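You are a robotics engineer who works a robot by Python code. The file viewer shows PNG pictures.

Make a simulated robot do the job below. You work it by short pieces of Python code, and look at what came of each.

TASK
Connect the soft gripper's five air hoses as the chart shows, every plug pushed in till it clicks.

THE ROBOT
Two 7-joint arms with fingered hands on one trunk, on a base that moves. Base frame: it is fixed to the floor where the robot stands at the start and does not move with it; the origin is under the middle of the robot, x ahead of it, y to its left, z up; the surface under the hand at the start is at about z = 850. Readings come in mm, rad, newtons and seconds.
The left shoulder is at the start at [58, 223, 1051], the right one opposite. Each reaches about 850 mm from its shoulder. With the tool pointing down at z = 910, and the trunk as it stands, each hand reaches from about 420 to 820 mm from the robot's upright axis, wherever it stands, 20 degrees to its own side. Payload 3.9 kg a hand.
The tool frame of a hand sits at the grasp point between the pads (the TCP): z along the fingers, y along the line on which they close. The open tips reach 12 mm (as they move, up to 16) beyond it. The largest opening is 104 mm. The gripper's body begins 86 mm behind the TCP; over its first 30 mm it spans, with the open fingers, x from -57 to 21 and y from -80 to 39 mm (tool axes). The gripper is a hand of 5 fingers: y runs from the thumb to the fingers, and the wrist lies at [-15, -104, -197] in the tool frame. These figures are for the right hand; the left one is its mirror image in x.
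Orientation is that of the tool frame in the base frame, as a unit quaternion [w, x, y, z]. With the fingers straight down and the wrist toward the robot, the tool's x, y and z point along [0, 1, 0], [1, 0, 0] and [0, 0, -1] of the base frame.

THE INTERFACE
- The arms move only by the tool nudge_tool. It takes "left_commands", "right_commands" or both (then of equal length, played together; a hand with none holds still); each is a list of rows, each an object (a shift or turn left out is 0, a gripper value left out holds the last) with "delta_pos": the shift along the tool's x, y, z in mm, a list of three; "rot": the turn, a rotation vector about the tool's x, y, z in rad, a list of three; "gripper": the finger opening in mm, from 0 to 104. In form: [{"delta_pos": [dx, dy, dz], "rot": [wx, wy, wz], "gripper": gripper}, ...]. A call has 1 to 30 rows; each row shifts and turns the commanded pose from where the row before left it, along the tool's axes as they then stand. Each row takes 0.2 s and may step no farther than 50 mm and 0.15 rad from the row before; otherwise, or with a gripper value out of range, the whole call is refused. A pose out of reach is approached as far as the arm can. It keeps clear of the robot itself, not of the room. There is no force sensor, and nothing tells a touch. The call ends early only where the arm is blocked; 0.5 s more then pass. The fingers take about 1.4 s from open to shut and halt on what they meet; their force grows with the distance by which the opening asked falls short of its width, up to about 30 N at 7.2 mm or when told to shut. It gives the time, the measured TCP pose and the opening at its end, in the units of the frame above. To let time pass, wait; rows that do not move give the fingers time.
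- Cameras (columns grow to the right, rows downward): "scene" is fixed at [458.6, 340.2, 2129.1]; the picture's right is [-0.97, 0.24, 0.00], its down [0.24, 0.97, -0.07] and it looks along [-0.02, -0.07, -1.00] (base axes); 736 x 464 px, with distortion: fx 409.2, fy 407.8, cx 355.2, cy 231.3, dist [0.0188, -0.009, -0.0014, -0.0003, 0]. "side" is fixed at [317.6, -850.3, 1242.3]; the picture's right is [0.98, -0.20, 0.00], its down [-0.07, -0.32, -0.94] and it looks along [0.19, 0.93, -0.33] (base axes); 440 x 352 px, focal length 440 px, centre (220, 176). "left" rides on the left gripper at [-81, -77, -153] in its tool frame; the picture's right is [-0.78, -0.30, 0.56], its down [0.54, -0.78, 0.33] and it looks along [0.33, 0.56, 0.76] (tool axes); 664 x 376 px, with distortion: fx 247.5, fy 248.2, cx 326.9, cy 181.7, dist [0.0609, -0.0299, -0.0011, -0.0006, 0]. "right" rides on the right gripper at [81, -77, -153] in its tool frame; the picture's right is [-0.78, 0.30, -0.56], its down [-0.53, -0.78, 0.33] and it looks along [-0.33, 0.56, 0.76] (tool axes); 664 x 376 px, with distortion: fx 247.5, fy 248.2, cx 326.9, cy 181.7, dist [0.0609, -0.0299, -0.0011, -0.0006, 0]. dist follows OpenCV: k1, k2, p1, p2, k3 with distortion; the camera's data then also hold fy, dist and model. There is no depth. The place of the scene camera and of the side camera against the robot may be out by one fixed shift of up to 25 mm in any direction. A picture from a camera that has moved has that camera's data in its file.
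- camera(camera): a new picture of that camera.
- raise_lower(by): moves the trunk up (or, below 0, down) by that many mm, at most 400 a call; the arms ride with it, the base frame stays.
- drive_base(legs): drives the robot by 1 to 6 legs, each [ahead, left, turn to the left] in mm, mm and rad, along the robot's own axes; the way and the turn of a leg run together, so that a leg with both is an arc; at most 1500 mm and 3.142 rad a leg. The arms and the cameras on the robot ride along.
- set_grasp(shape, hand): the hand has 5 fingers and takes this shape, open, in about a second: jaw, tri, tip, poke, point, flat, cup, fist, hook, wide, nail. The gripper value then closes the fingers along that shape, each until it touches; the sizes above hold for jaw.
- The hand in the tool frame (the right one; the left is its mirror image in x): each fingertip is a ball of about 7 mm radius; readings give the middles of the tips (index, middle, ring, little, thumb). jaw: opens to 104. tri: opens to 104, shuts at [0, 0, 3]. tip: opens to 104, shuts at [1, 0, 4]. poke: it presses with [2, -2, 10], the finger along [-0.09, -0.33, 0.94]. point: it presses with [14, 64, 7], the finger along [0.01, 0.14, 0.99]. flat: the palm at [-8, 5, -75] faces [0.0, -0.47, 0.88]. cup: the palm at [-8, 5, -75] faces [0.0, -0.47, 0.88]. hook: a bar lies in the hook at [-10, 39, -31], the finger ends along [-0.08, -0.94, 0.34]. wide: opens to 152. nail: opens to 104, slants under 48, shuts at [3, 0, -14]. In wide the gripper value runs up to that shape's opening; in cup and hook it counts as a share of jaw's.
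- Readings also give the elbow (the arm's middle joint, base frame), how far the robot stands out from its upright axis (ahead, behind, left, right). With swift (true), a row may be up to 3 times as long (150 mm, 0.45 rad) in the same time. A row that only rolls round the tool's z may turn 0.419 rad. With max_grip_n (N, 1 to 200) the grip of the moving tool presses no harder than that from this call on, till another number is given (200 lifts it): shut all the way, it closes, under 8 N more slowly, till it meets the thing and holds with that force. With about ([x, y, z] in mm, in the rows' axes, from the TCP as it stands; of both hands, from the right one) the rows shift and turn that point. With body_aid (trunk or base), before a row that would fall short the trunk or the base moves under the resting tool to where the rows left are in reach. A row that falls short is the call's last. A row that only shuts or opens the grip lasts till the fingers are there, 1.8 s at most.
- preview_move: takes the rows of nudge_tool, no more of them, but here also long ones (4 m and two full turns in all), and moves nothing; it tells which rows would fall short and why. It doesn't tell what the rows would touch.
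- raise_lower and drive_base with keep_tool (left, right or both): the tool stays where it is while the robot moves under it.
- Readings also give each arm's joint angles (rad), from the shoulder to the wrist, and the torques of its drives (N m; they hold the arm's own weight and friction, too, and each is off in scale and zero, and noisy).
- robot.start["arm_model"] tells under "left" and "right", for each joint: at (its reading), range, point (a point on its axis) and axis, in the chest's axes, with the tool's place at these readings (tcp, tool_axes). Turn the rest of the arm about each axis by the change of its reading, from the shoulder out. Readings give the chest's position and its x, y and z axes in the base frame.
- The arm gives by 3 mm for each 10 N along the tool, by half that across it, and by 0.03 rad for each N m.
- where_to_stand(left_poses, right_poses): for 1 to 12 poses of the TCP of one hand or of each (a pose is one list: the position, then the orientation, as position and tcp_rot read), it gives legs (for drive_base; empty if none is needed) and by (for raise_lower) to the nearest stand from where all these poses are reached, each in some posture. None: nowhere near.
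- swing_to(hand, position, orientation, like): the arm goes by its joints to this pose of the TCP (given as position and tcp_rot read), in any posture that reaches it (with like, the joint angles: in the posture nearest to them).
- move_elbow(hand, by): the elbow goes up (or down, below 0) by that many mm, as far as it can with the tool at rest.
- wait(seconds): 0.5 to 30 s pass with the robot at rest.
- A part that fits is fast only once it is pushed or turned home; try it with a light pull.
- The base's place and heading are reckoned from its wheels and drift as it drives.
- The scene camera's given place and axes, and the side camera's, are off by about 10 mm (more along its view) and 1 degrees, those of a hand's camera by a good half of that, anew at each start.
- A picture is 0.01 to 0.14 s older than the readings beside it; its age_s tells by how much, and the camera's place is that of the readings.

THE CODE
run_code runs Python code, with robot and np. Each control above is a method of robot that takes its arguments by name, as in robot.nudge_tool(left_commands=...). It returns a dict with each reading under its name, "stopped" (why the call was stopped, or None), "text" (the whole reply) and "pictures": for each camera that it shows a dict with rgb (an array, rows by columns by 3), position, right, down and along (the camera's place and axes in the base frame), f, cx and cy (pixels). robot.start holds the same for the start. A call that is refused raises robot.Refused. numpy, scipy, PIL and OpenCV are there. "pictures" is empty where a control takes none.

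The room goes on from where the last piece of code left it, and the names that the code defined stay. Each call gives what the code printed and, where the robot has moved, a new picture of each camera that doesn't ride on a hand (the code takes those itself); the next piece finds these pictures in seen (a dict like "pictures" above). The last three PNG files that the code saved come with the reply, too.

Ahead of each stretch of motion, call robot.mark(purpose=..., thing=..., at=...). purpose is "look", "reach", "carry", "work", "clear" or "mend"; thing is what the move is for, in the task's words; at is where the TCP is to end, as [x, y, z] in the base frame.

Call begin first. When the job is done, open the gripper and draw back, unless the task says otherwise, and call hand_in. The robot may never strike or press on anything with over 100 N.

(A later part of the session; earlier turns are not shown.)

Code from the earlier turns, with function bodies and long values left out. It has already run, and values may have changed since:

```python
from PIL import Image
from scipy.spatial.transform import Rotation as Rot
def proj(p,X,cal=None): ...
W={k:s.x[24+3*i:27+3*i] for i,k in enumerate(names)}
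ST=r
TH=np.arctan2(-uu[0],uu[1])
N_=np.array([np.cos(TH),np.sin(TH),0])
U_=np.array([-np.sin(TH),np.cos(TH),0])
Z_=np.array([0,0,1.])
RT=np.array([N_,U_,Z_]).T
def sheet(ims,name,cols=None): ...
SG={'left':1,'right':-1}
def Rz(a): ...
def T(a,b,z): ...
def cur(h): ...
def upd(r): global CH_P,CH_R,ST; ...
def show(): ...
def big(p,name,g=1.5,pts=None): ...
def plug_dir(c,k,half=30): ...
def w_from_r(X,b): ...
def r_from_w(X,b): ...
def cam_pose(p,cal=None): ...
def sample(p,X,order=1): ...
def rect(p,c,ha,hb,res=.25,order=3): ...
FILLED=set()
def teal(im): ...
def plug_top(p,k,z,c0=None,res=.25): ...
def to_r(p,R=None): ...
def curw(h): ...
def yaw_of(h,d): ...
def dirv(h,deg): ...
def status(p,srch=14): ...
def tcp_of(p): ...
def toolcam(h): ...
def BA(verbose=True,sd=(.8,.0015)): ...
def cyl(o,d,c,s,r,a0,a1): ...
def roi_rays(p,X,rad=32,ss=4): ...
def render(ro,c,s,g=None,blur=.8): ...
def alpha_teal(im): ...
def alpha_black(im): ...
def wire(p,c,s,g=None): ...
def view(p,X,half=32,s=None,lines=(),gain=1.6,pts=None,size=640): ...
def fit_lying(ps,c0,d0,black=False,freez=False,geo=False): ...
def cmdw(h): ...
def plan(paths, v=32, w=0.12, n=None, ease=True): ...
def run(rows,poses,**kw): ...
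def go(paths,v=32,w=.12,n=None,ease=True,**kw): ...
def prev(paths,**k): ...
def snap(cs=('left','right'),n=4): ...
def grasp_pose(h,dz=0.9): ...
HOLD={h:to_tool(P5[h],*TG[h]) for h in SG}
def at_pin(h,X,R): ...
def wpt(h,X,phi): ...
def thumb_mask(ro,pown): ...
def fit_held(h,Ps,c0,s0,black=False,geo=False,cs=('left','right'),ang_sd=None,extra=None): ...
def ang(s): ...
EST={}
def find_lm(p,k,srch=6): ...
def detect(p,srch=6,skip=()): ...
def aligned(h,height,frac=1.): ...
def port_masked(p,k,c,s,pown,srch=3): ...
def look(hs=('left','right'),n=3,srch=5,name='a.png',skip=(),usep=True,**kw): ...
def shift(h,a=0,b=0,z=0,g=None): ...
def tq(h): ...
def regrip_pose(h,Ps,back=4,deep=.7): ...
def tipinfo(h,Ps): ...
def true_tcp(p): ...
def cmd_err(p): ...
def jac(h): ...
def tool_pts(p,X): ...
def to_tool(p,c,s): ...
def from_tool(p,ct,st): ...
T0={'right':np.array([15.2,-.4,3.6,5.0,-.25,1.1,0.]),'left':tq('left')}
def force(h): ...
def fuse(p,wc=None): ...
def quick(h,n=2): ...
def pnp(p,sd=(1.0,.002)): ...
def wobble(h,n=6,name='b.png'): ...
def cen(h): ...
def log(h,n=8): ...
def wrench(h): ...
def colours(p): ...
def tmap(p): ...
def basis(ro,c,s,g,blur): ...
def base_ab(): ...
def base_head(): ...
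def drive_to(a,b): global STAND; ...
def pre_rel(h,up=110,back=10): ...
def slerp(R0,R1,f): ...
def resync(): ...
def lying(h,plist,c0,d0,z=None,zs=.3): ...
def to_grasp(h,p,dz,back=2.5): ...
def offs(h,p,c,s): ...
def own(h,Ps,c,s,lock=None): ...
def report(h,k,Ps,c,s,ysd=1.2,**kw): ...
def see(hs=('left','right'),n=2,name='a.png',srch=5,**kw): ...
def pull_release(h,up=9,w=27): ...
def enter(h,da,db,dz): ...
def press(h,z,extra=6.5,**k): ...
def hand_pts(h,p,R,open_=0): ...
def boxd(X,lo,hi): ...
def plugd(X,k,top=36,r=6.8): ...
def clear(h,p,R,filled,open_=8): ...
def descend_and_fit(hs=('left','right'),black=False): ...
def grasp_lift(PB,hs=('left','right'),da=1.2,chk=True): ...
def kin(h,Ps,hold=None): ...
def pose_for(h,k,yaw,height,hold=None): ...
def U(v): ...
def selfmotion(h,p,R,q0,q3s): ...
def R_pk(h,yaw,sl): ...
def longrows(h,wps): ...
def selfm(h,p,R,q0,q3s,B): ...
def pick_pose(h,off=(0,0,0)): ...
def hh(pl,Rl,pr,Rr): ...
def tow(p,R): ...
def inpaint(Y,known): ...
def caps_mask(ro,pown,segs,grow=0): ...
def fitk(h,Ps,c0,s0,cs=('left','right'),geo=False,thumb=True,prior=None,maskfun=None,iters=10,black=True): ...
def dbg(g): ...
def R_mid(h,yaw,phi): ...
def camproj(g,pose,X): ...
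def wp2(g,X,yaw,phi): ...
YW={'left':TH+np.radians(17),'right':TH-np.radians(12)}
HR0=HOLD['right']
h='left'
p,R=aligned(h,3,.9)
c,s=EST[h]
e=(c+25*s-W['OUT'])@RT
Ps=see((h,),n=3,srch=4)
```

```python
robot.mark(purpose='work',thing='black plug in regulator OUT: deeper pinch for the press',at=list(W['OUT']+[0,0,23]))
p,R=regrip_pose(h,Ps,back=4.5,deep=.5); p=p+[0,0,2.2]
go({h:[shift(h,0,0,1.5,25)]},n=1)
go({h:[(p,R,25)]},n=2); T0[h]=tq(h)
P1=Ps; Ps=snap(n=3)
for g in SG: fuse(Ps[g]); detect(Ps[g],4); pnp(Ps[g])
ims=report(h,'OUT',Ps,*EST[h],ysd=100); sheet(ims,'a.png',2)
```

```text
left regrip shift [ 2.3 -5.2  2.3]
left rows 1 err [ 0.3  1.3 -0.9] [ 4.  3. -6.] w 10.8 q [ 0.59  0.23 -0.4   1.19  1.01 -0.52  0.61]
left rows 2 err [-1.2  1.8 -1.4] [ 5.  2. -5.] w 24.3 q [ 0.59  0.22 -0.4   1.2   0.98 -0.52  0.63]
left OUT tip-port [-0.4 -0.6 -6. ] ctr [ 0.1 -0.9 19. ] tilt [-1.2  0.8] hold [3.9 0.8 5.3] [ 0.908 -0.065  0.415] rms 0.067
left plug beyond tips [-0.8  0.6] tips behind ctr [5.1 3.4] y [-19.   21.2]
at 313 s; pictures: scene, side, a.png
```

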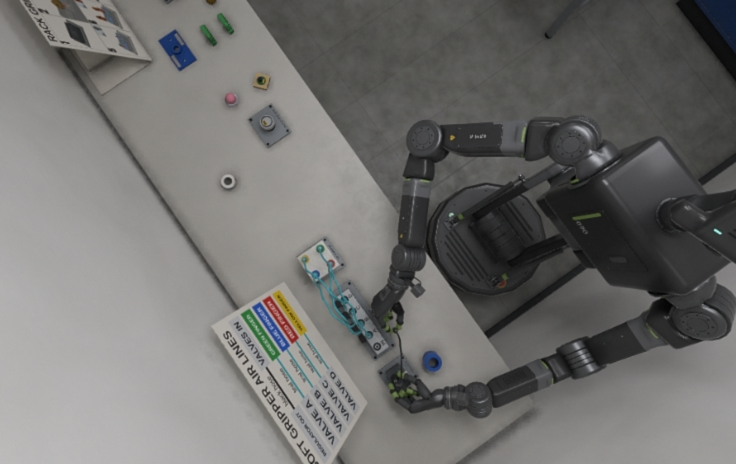

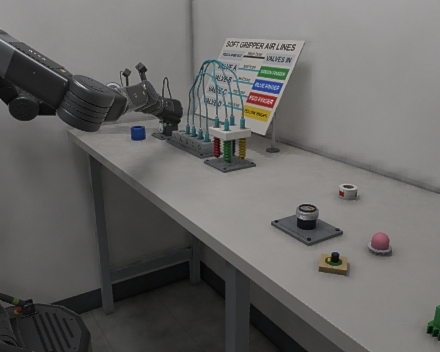

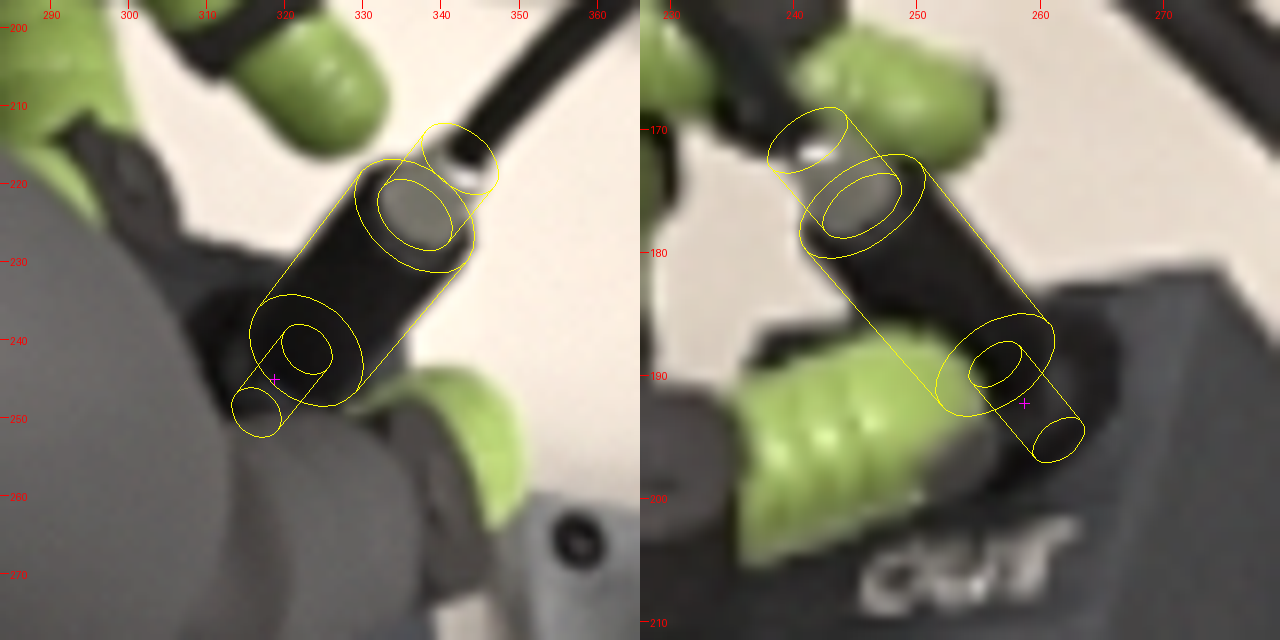

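```python
go({h:[shift(h,0.6,0.2,0,0)]},n=1,max_grip_n=19); print('F',force(h))
robot.mark(purpose='work',thing='press the black plug home in regulator OUT',at=list(W['OUT']+[0,0,17]))
go({h:[shift(h,-0.9,0.3,-(19-13.2+8.5))]},n=5); print('F',force(h))
Ps=see((h,),n=3,srch=4)
```

```text
left rows 1 err [-1.7  1.6 -1.6] [ 3.  1. -3.] w 6.8 q [ 0.59  0.22 -0.4   1.2   0.98 -0.52  0.63]
F [-0.2 -0.1 -0.3]
left rows 5 err [0.9 1.  7.2] [-3. -7. -3.] w 8.9 q [ 0.6   0.22 -0.41  1.16  1.04 -0.49  0.57]
F [-4.4  2.7 11. ]
{'left': ['IN', 'v3', 'v4', 'r1', 'r3'], 'right': ['r1', 'r2', 'r3']}
left OUT tip-port [-0.4 -0.4 -7.8] ctr [ 1.1 -0.1 17.2] tilt [-3.4 -0.6] hold [0.4 0.3 2.7] [ 0.903 -0.116  0.414] rms 0.079
left plug beyond tips [-2.9 -1.9] tips behind ctr [3.6 2.6] y [-9.7 12.2]
at 316 s; pictures: scene, side, a.png
```

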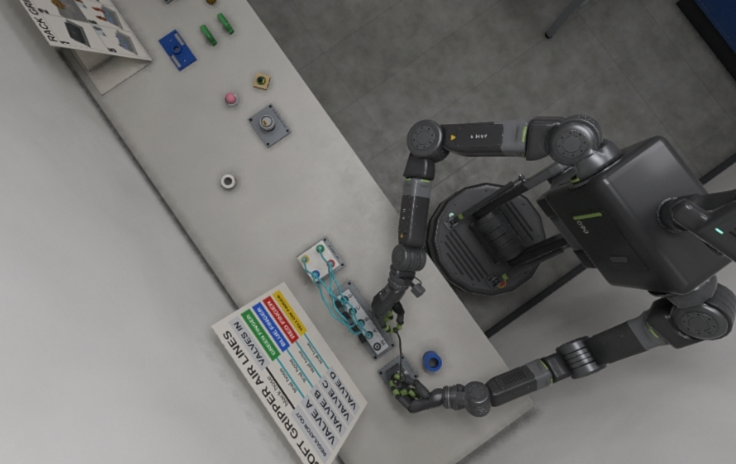

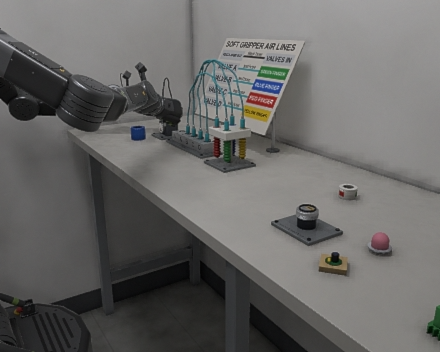

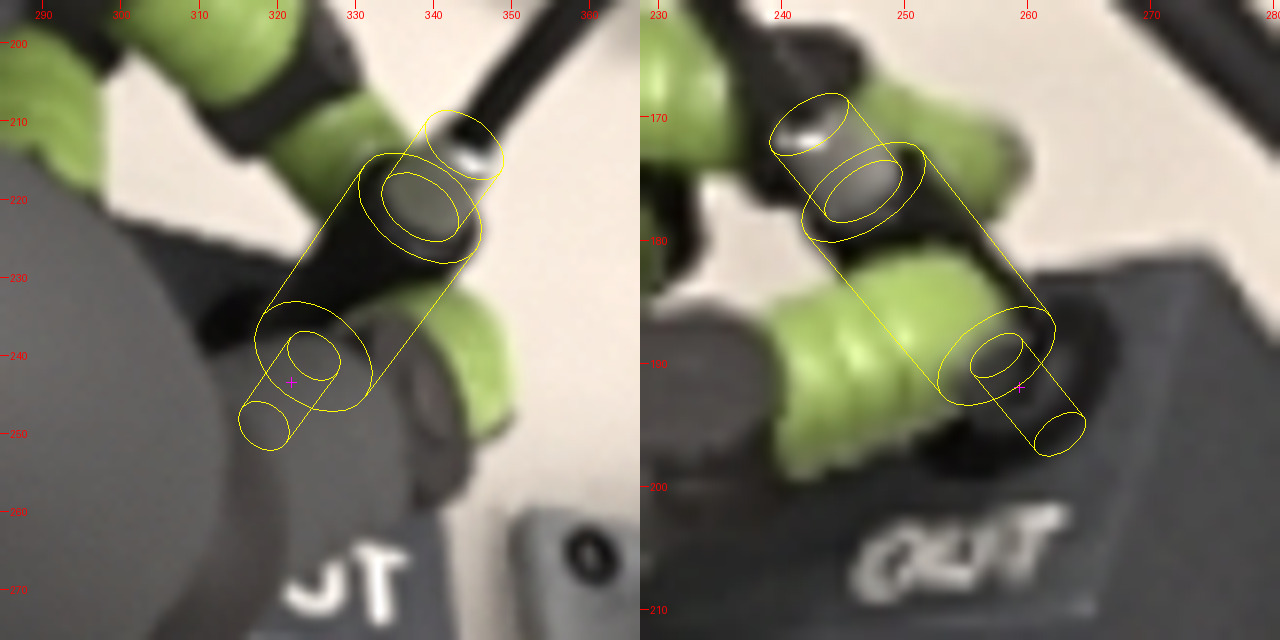

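```python
go({h:[shift(h,-2.6,0.4,-0.4),shift(h,-2.7,0.4,-3.6)]},n=3); print('F',force(h))
Ps=see((h,),n=3,srch=4)
```

```text
left rows 3 err [ 1.7 -0.1  7.9] [ -3. -10.  -3.] w 7.5 q [ 0.59  0.22 -0.41  1.16  1.05 -0.48  0.56]
F [-1.9  1.2 12.4]
{'left': ['IN', 'v3', 'v4', 'r1', 'r3'], 'right': ['r1', 'r3']}
left OUT tip-port [  0.1  -0.4 -12.4] ctr [ 0.1  0.2 12.6] tilt [-0.2 -1.5] hold [1.6 1.1 3. ] [ 0.894 -0.069  0.443] rms 0.081
left plug beyond tips [-2.  -0.7] tips behind ctr [2. 3.] y [-9.9 12.6]
at 317 s; pictures: scene, side, a.png
```

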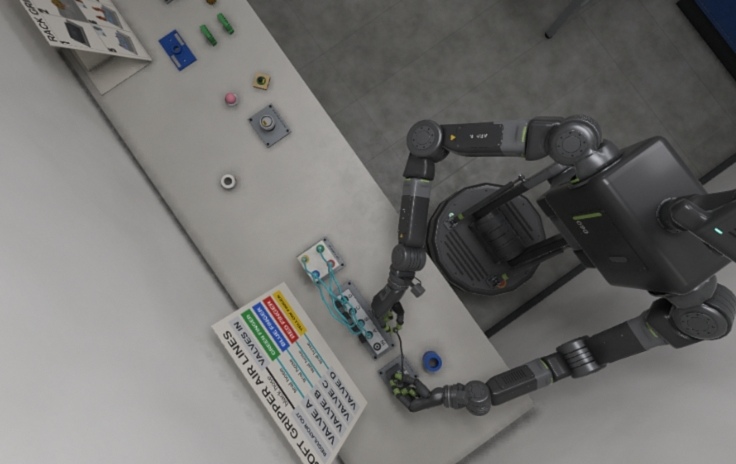

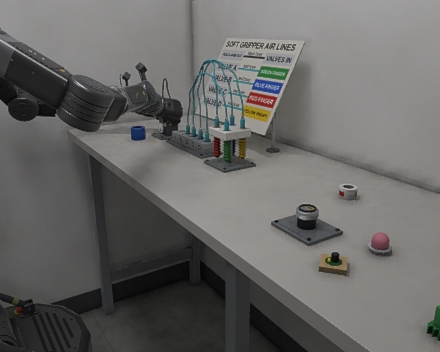

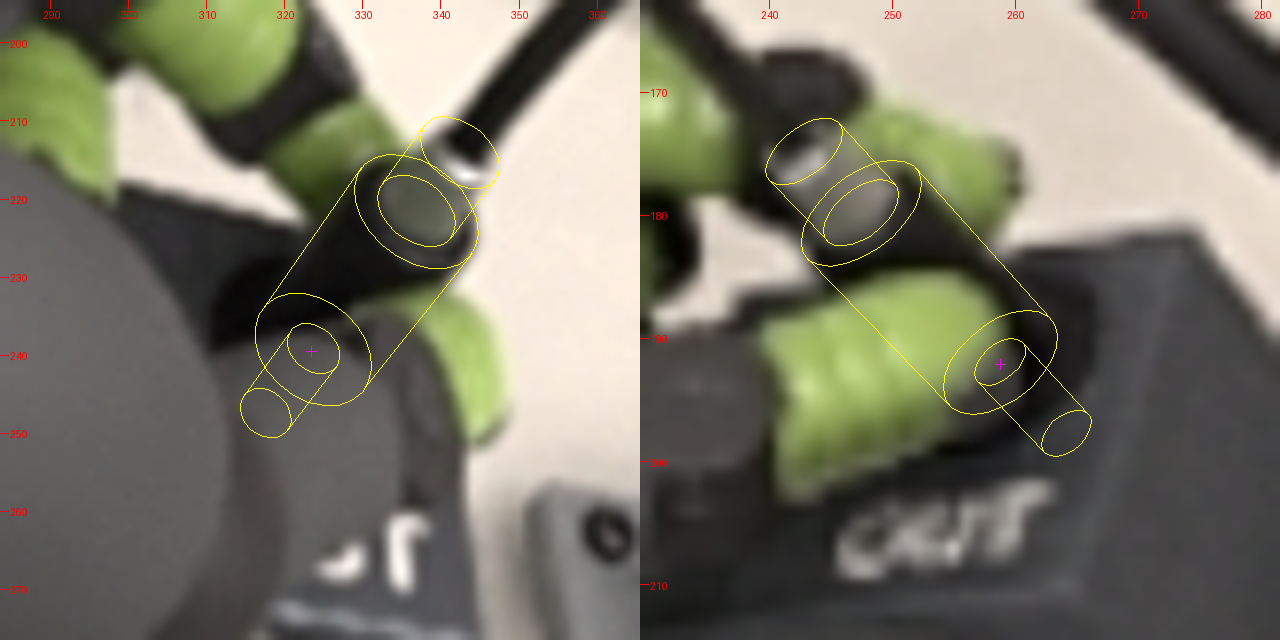

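```python
robot.mark(purpose='work',thing='light pull on the black plug in regulator OUT',at=list(W['OUT']+[0,0,20]))
go({h:[shift(h,2.3,-0.5,15)]},n=3); print('F',force(h))
Ps=see((h,),n=3,srch=4)
```

```text
left rows 3 err [-1.4  0.6 -3.6] [ 5.  4. -6.] w 7.5 q [ 0.58  0.22 -0.4   1.19  0.99 -0.52  0.62]
F [ 2.5 -4.1 -6.6]
{'left': ['IN', 'v3', 'v4', 'r1', 'r3'], 'right': ['r1', 'r2', 'r3']}
left OUT tip-port [  1.8  -2.4 -11.5] ctr [-0.4 -0.3 13.3] tilt [ 5.1 -4.8] hold [4.7 1.3 4.5] [0.85  0.014 0.527] rms 0.085
left plug beyond tips [-4.  -1.1] tips behind ctr [6.8 4.5] y [-10.6  13.5]
at 318 s; pictures: scene, side, a.png
```

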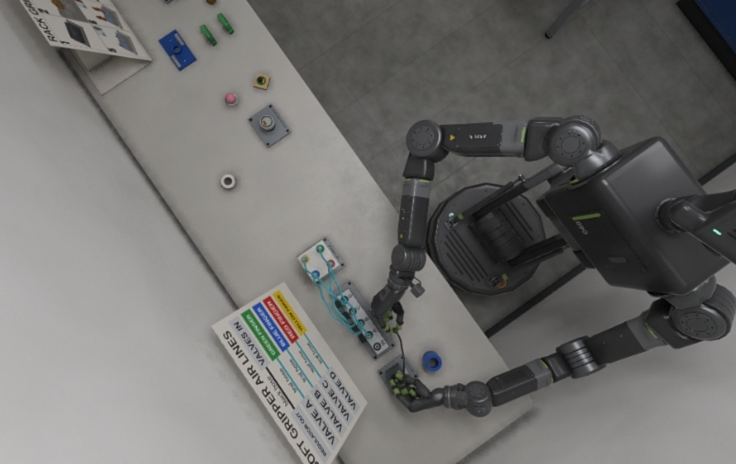

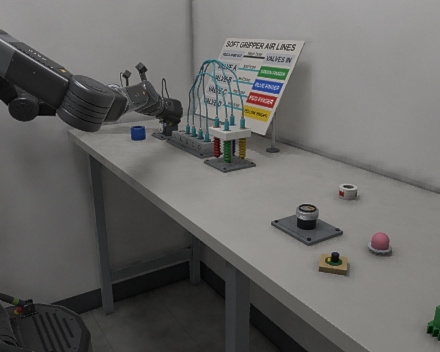

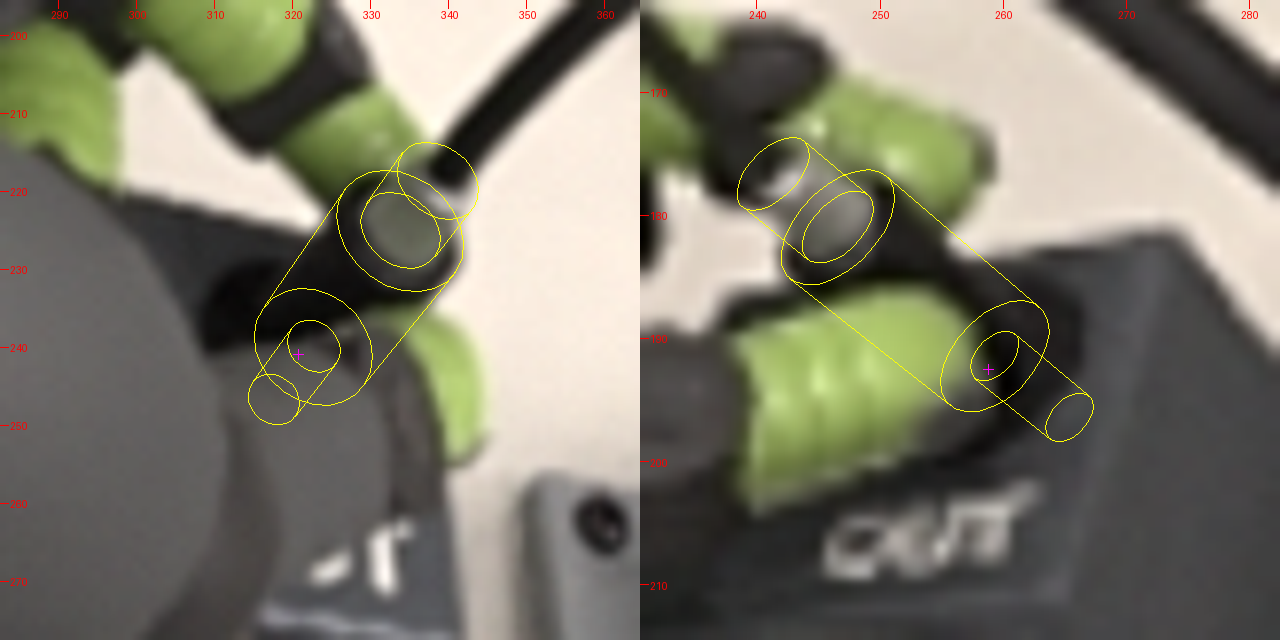

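```python
FILLED.add('OUT'); robot.mark(purpose='clear',thing='black plug in regulator OUT',at=list(W['OUT']+T(-15,45,45)))
go({'left':[shift('left',0,0,-2.5,27)]},n=1)
h='right'; Ps=snap(n=4)
for g in SG: fuse(Ps[g]); detect(Ps[g],4); pnp(Ps[g])
ims=report(h,'IN',Ps,*from_tool(Ps[h],*HR0)); HR1=HOLD[h]
cS=W['OUT']+[0,0,13]; ims.append(view(Ps['right'],cS,24,gain=2.4,lines=wire(Ps['right'],cS,-Z_))); sheet(ims,'a.png',2)
def pose_for(h,k,yaw,height,hold=None):
    ct,st=hold or HOLD[h]; R=R_mid(h,yaw,90); s=R@st; ax=np.cross(s,-Z_); n_=np.linalg.norm(ax)
    R=Rot.from_rotvec(ax/n_*np.arcsin(n_)).as_matrix()@R
    return W[k]+[0,0,height+25]-R@ct,R
Hn=(HR1[0],U([HR1[1][0],0,HR1[1][2]]))
for yw in (-74,-80,-86):
    p,R=pose_for(h,'IN',TH+np.radians(yw),-12,Hn); print(yw,clear(h,p,R,FILLED,3))
pI,RI=pose_for(h,'IN',TH+np.radians(-82),12,Hn); pR0,RR0=cmdw(h); pL0,RL0=cmdw('left'); outL=Rz(YW['left'])@np.array([0,1.,0])
paths={'right':[(T(596,392,952),slerp(RR0,RI,.5)),(pI+T(-45,-2,14),slerp(RR0,RI,.93)),(pI,RI)],'left':[(pL0+32*outL+[0,0,16],RL0,28),(pL0+T(-22,44,32),RL0,28)]}
prev(paths,v=22,w=.11); rows,poses=plan(paths,v=22,w=.11); print([hh(*poses['left'][i],*poses['right'][i])[0] for i in range(len(poses['left']))])
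for q in paths['right']: print(clear(h,q[0],q[1],FILLED,0))
print(ST['stands out'])
```

```text
left rows 1 err [-2.3  0.5 -0.2] [ 4.  3. -4.] w 27.5 q [ 0.58  0.22 -0.4   1.19  1.   -0.51  0.61]
right IN tip-port [-71.8 -19.3  31. ] ctr [-72.5 -20.1  55.9] tilt [1.6 2. ] hold [-0.7  0.1  9.6] [-0.806  0.019  0.592] rms 0.065
right plug beyond tips [2.4 4.8] tips behind ctr [4.1 5.3] y [-12.3  12.3]
-74 {'vblock': (8, 'th1'), 'A': (3, 'idx2'), 'Ahose': (7, 'idx2')}
-80 {'vblock': (8, 'th1'), 'A': (6, 'idx2'), 'Ahose': (10, 'idx2')}
-86 {'vblock': (8, 'th1'), 'A': (9, 'idx2'), 'Ahose': (13, 'idx2')}
{'right': 16, 'left': 16} every row is in reach
left 
[121, 124, 125, 125, 125, 125, 125, 124, 121, 118, 112, 105, 97, 89, 80, 77]
{}
{}
{'A': (17, 'idx1'), 'Ahose': (13, 'idx2')}
[690.0, 330.0, 355.0, 499.0]
at 319 s; pictures: scene, side, a.png
```

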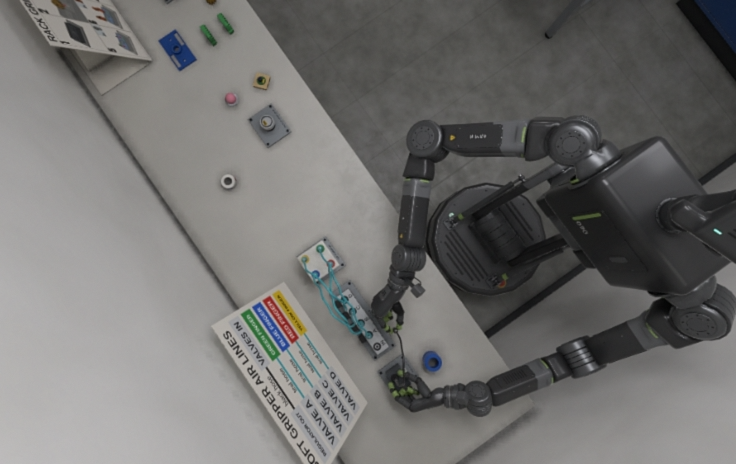

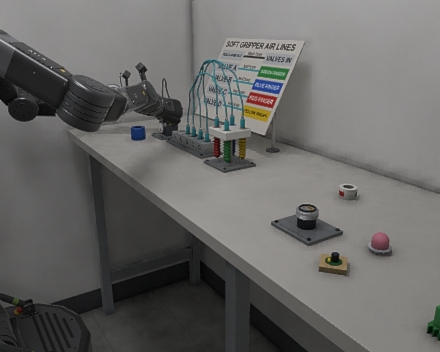

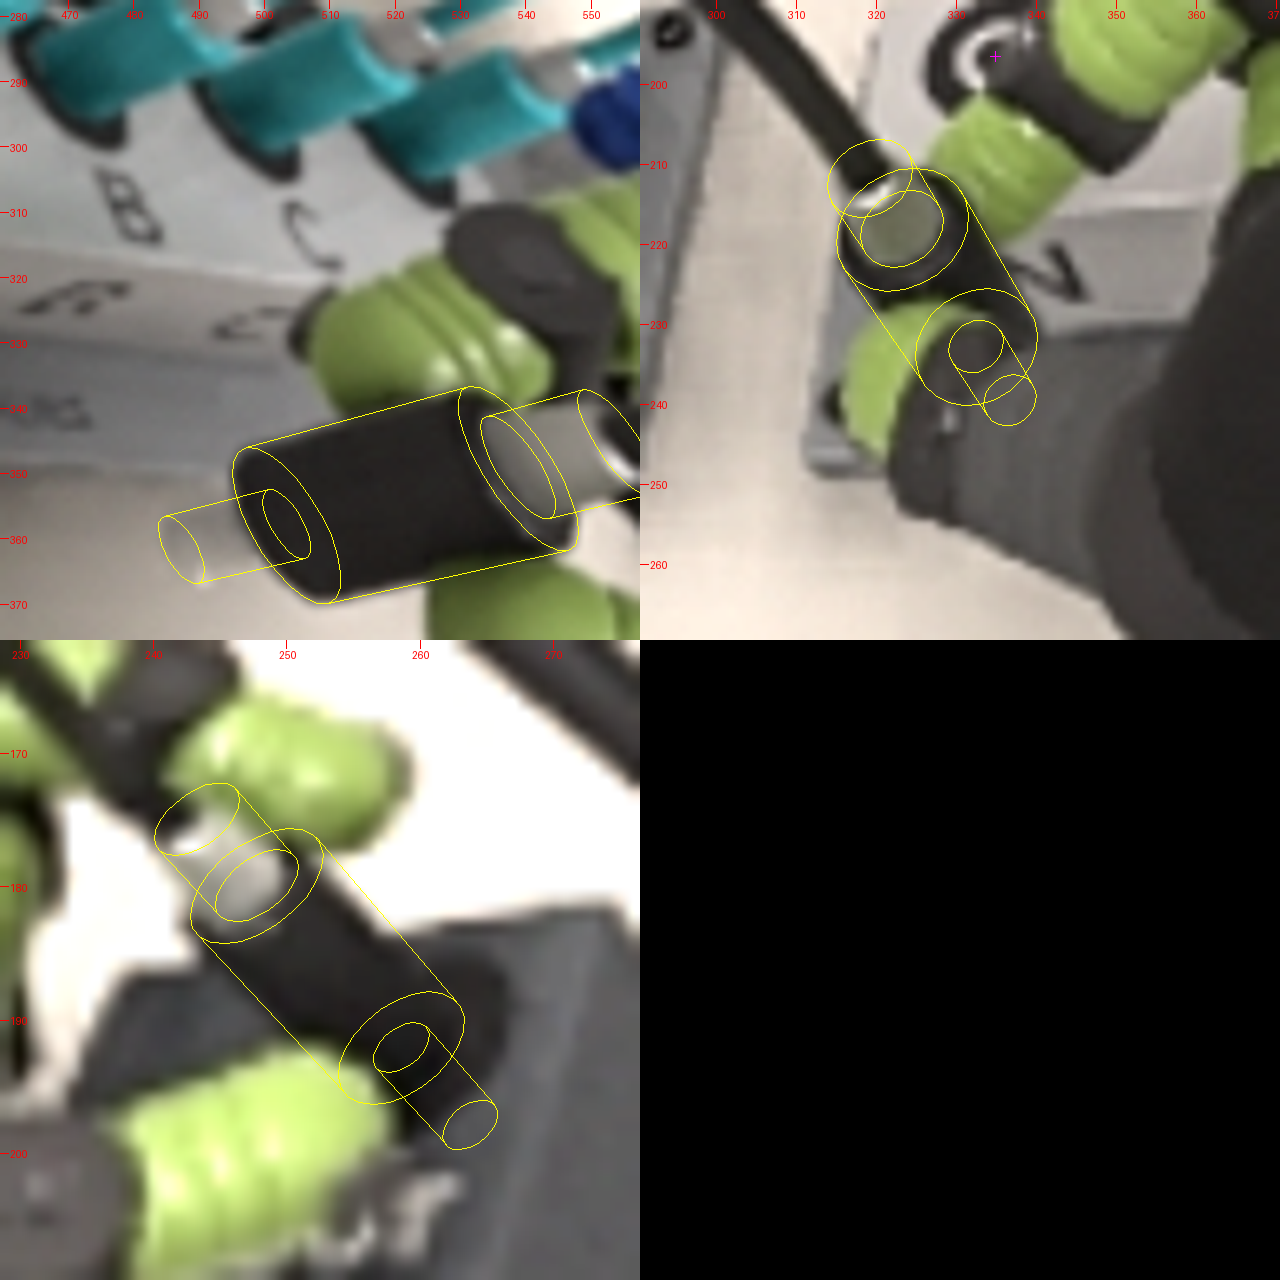

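```python
robot.mark(purpose='carry',thing='black plug to valves IN (left hand draws aside)',at=list(pI))
r=run(rows,poses); show(); print(ST['stands out'])
Ps=see((h,),n=4,srch=4); E=EST[h]; kin(h,Ps,HR1); EST[h]=E
sheet([Image.fromarray(np.clip(Ps[g]['rgb']*1.35,0,255).astype(np.uint8)).resize((1328,752)) for g in SG],'b.png',1)
```

```text
right rows 16 err [ 0.1  2.1 -1.7] [-2.  0.  5.] w 5.7 q [ 0.84 -0.06 -1.01  1.11 -0.42 -1.56  2.63]
left rows 16 err [-0.5  1.1 -0.6] [ 4.  3. -4.] w 27.6 q [ 0.53  0.34 -0.36  1.38  0.99 -0.6   0.71]
t 324.0 base [ 20.3 444.3] -0.0052 chest [  -4.  444. 1241.] travel [-354.0, 37.0]
left [654.9 548.4 957. ] w 27.6 q [ 0.53  0.34 -0.36  1.38  0.99 -0.6   0.71] elb [207. 767. 982.] tips [-0.5, 21.0, 4.9] [-0.7, -21.8, 2.4]
right [660.5 404.4 931.4] w 5.7 q [ 0.84 -0.06 -1.01  1.11 -0.42 -1.56  2.63] elb [ 283.  252. 1029.] tips [1.4, 12.4, 5.1] [1.6, -11.3, 2.8]
[671.0, 330.0, 396.0, 283.0]
{'left': ['IN', 'v3', 'v4', 'r1', 'r3'], 'right': ['g1', 'v1', 'v3', 'v4', 'r2']}
right IN tip-port [ 0.7  3.4 10.3] ctr [ 1.   1.4 35.2] tilt [-0.7  4.5] hold [-0.6 -0.  10.1] [-0.803 -0.079  0.59 ] rms 0.085
right plug beyond tips [2.9 4.6] tips behind ctr [5.6 5.2] y [-12.4  11.3]
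right IN kin tip-port [ 0.6  0.8 10.4] ctr [ 0.5  1.3 35.4] tilt [ 0.1 -1.1]
at 324 s; pictures: scene, side, a.png, b.png
```

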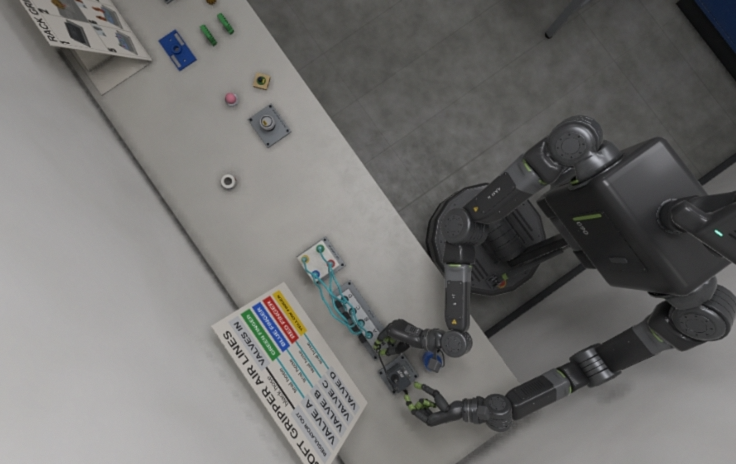

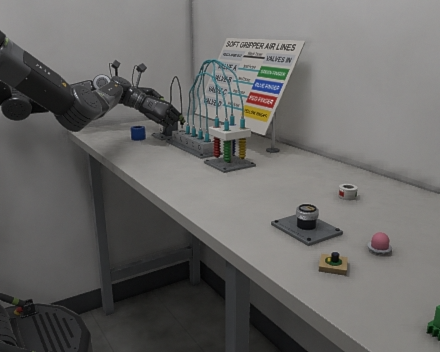

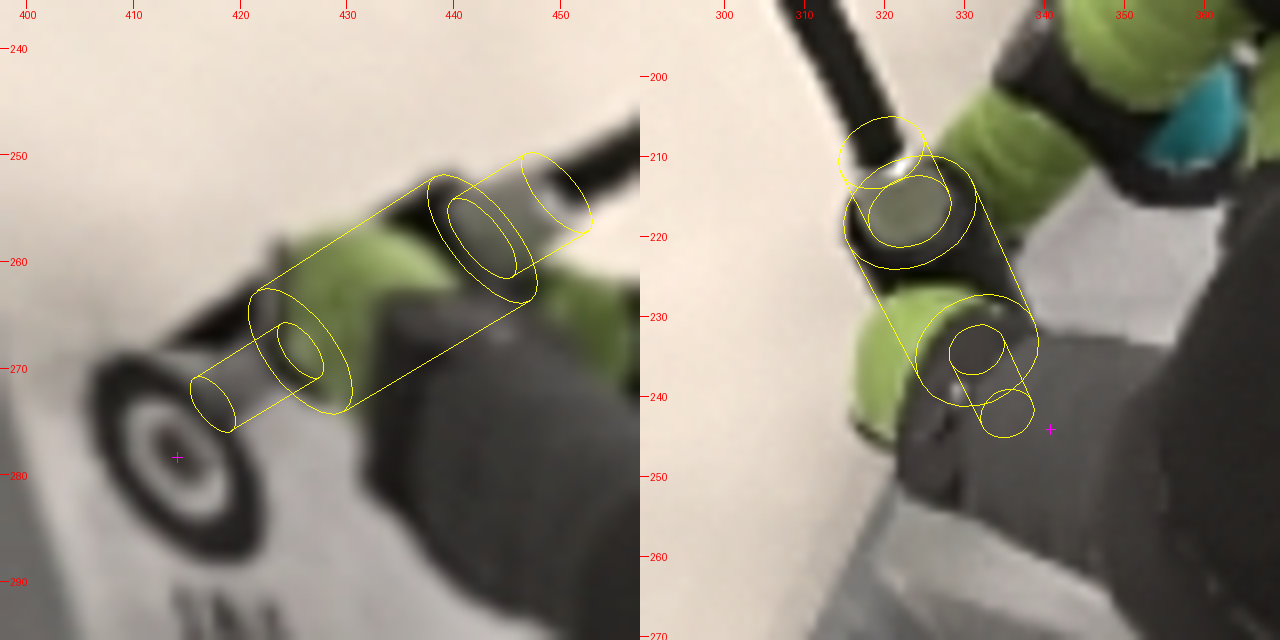

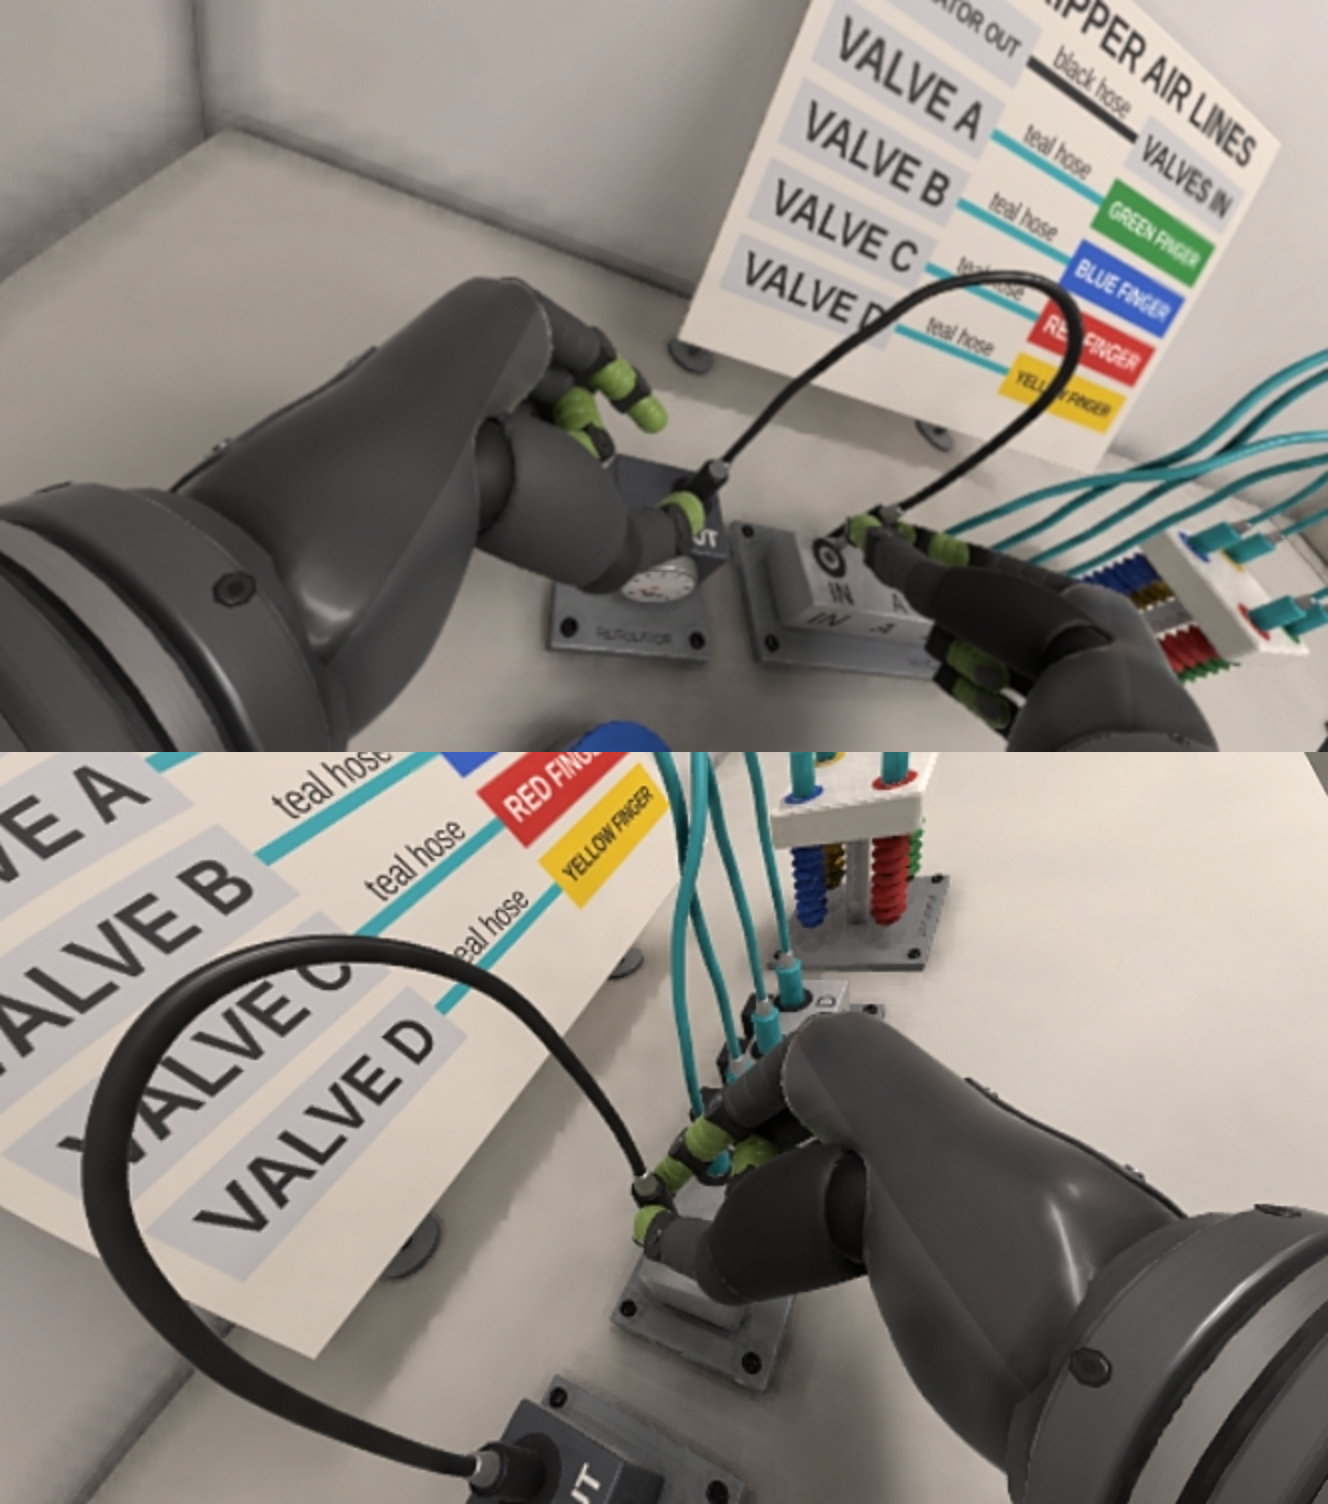

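```python
robot.mark(purpose='work',thing='black plug into valves IN',at=list(W['IN']+[0,0,17]))
p,R=aligned(h,3,.9); print(clear(h,p+[0,0,-15],R,FILLED,3),hh(*cmdw('left'),p,R))
go({h:[(p,R)]},n=3); print(ST['stands out'])
HR2=HOLD[h]; Ps=see((h,),n=4,srch=4); T0[h]=tq(h); E=EST[h]; kin(h,Ps,HR2); EST[h]=E
```

```text
{'vblock': (9, 'th1'), 'A': (7, 'idx2'), 'Ahose': (12, 'idx2')} (77, 'th1', 'th3')
right rows 3 err [-0.8  1.5 -0.3] [-4.  1.  6.] w 5.5 q [ 0.89 -0.04 -1.14  1.06 -0.37 -1.59  2.68]
[670.0, 330.0, 396.0, 282.0]
{'left': ['IN', 'g1', 'v3', 'v4', 'r1', 'r3'], 'right': ['g1', 'g2', 'v3', 'v4', 'r2']}
right IN tip-port [-0.5 -0.1  4.4] ctr [-0.6  0.3 29.4] tilt [ 0.2 -0.7] hold [-1.1 -0.1 10.3] [-0.803 -0.06   0.593] rms 0.075
right plug beyond tips [2.7 4.5] tips behind ctr [5.8 5.9] y [-12.5  11.2]
right IN kin tip-port [-0.5  0.4  4.9] ctr [-0.5  0.3 29.9] tilt [-0.   0.4]
at 325 s; pictures: scene, side, a.png
```

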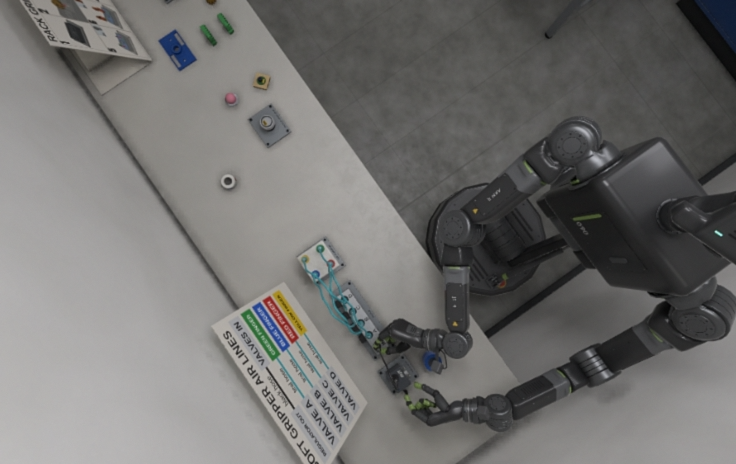

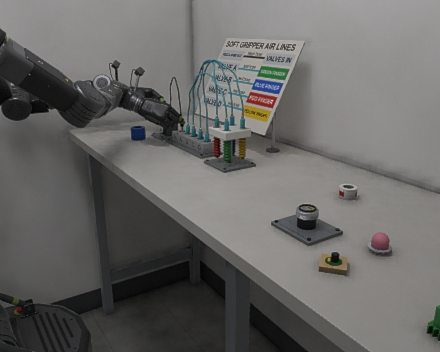

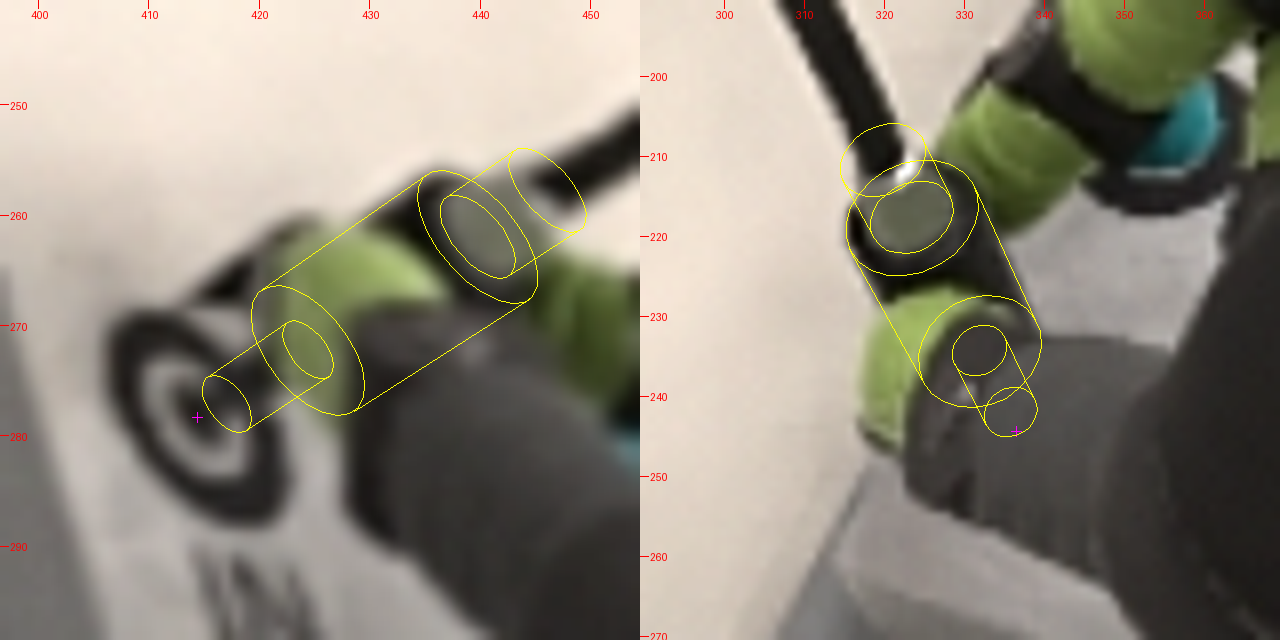

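```python
HR2=HOLD[h]
go({h:[shift(h,0.2,0,-2),shift(h,0.2,0,-8.7)]},n=4); print('F',force(h))
Ps=see((h,),n=4,srch=4); E=EST[h]; kin(h,Ps,HR2); EST[h]=E
```

```text
right rows 4 err [0.5 1.2 1.7] [-5. -2.  4.] w 6.7 q [ 0.95 -0.03 -1.27  1.04 -0.25 -1.6   2.77]
F [-2.   0.4  4.6]
{'left': ['g1', 'v3', 'v4', 'r1', 'r3', 'IN'], 'right': ['g1', 'v3', 'v4', 'r2']}
right IN tip-port [ 0.6 -0.5  0. ] ctr [-0.1  0.7 25. ] tilt [ 1.6 -2.7] hold [ 0.3 -0.6  9.2] [-0.794 -0.024  0.607] rms 0.079
right plug beyond tips [2.6 4.3] tips behind ctr [3.8 4.7] y [-11.5  10.7]
right IN kin tip-port [ 0.2 -0.2 -1.7] ctr [ 0.1  0.1 23.3] tilt [ 0.4 -0.8]
at 326 s; pictures: scene, side, a.png
```

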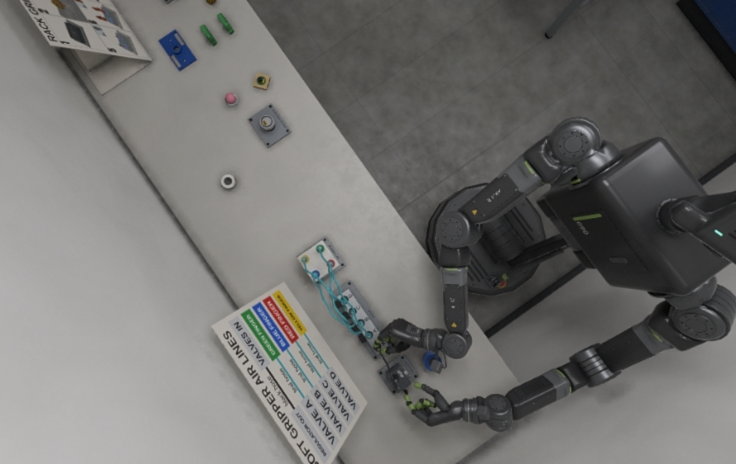

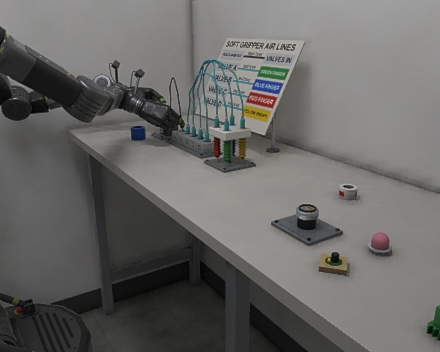

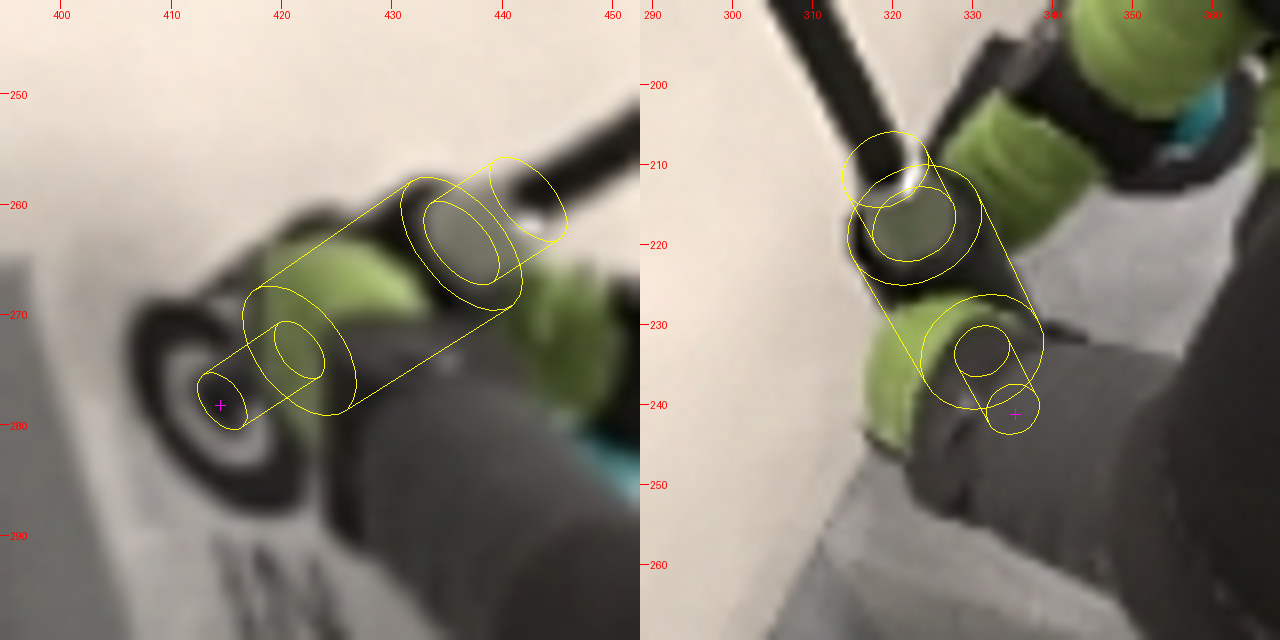

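```python
P8=snap(n=10)
for g in SG: fuse(P8[g]); detect(P8[g],4,skip=('IN',)); pnp(P8[g])
report(h,'IN',P8,*EST[h]); c,s=EST[h]
P=P8['left']
def circ(P,X,r): 
    t=np.linspace(0,2*np.pi,40); return proj(P,X+r*(np.cos(t)[:,None]*N_+np.sin(t)[:,None]*U_))
L0=[circ(P,W['IN'],r) for r in (3.5,6.25,11.9)]
arr=[[proj(P,W['IN']),proj(P,W['IN']+4*N_)]]
sheet([view(P,W['IN']+[0,0,2],13,gain=2.0),view(P,W['IN']+[0,0,2],13,gain=2.0,lines=L0+arr),view(P,W['IN']+[0,0,2],13,gain=2.0,lines=wire(P,W['IN']+[0,0,25],-Z_)),view(P,W['IN']+[0,0,2],13,gain=2.0,lines=wire(P,c,s))],'a.png',2)
print('px per mm: a',proj(P,W['IN']+N_)-proj(P,W['IN']),'b',proj(P,W['IN']+U_)-proj(P,W['IN']),'z',proj(P,W['IN']+Z_)-proj(P,W['IN']))
```

```text
right IN tip-port [ 1.  -0.8  0. ] ctr [ 0.   0.5 25. ] tilt [ 2.1 -3.1] hold [ 0.3 -0.4  9.4] [-0.79  -0.016  0.612] rms 0.08
right plug beyond tips [2.7 4.4] tips behind ctr [3.8 4.9] y [-11.3  10.9]
px per mm: a [-0.275 -0.843] b [-0.678 -0.137] z [ 0.557 -0.372]
at 326 s; pictures: a.png
```

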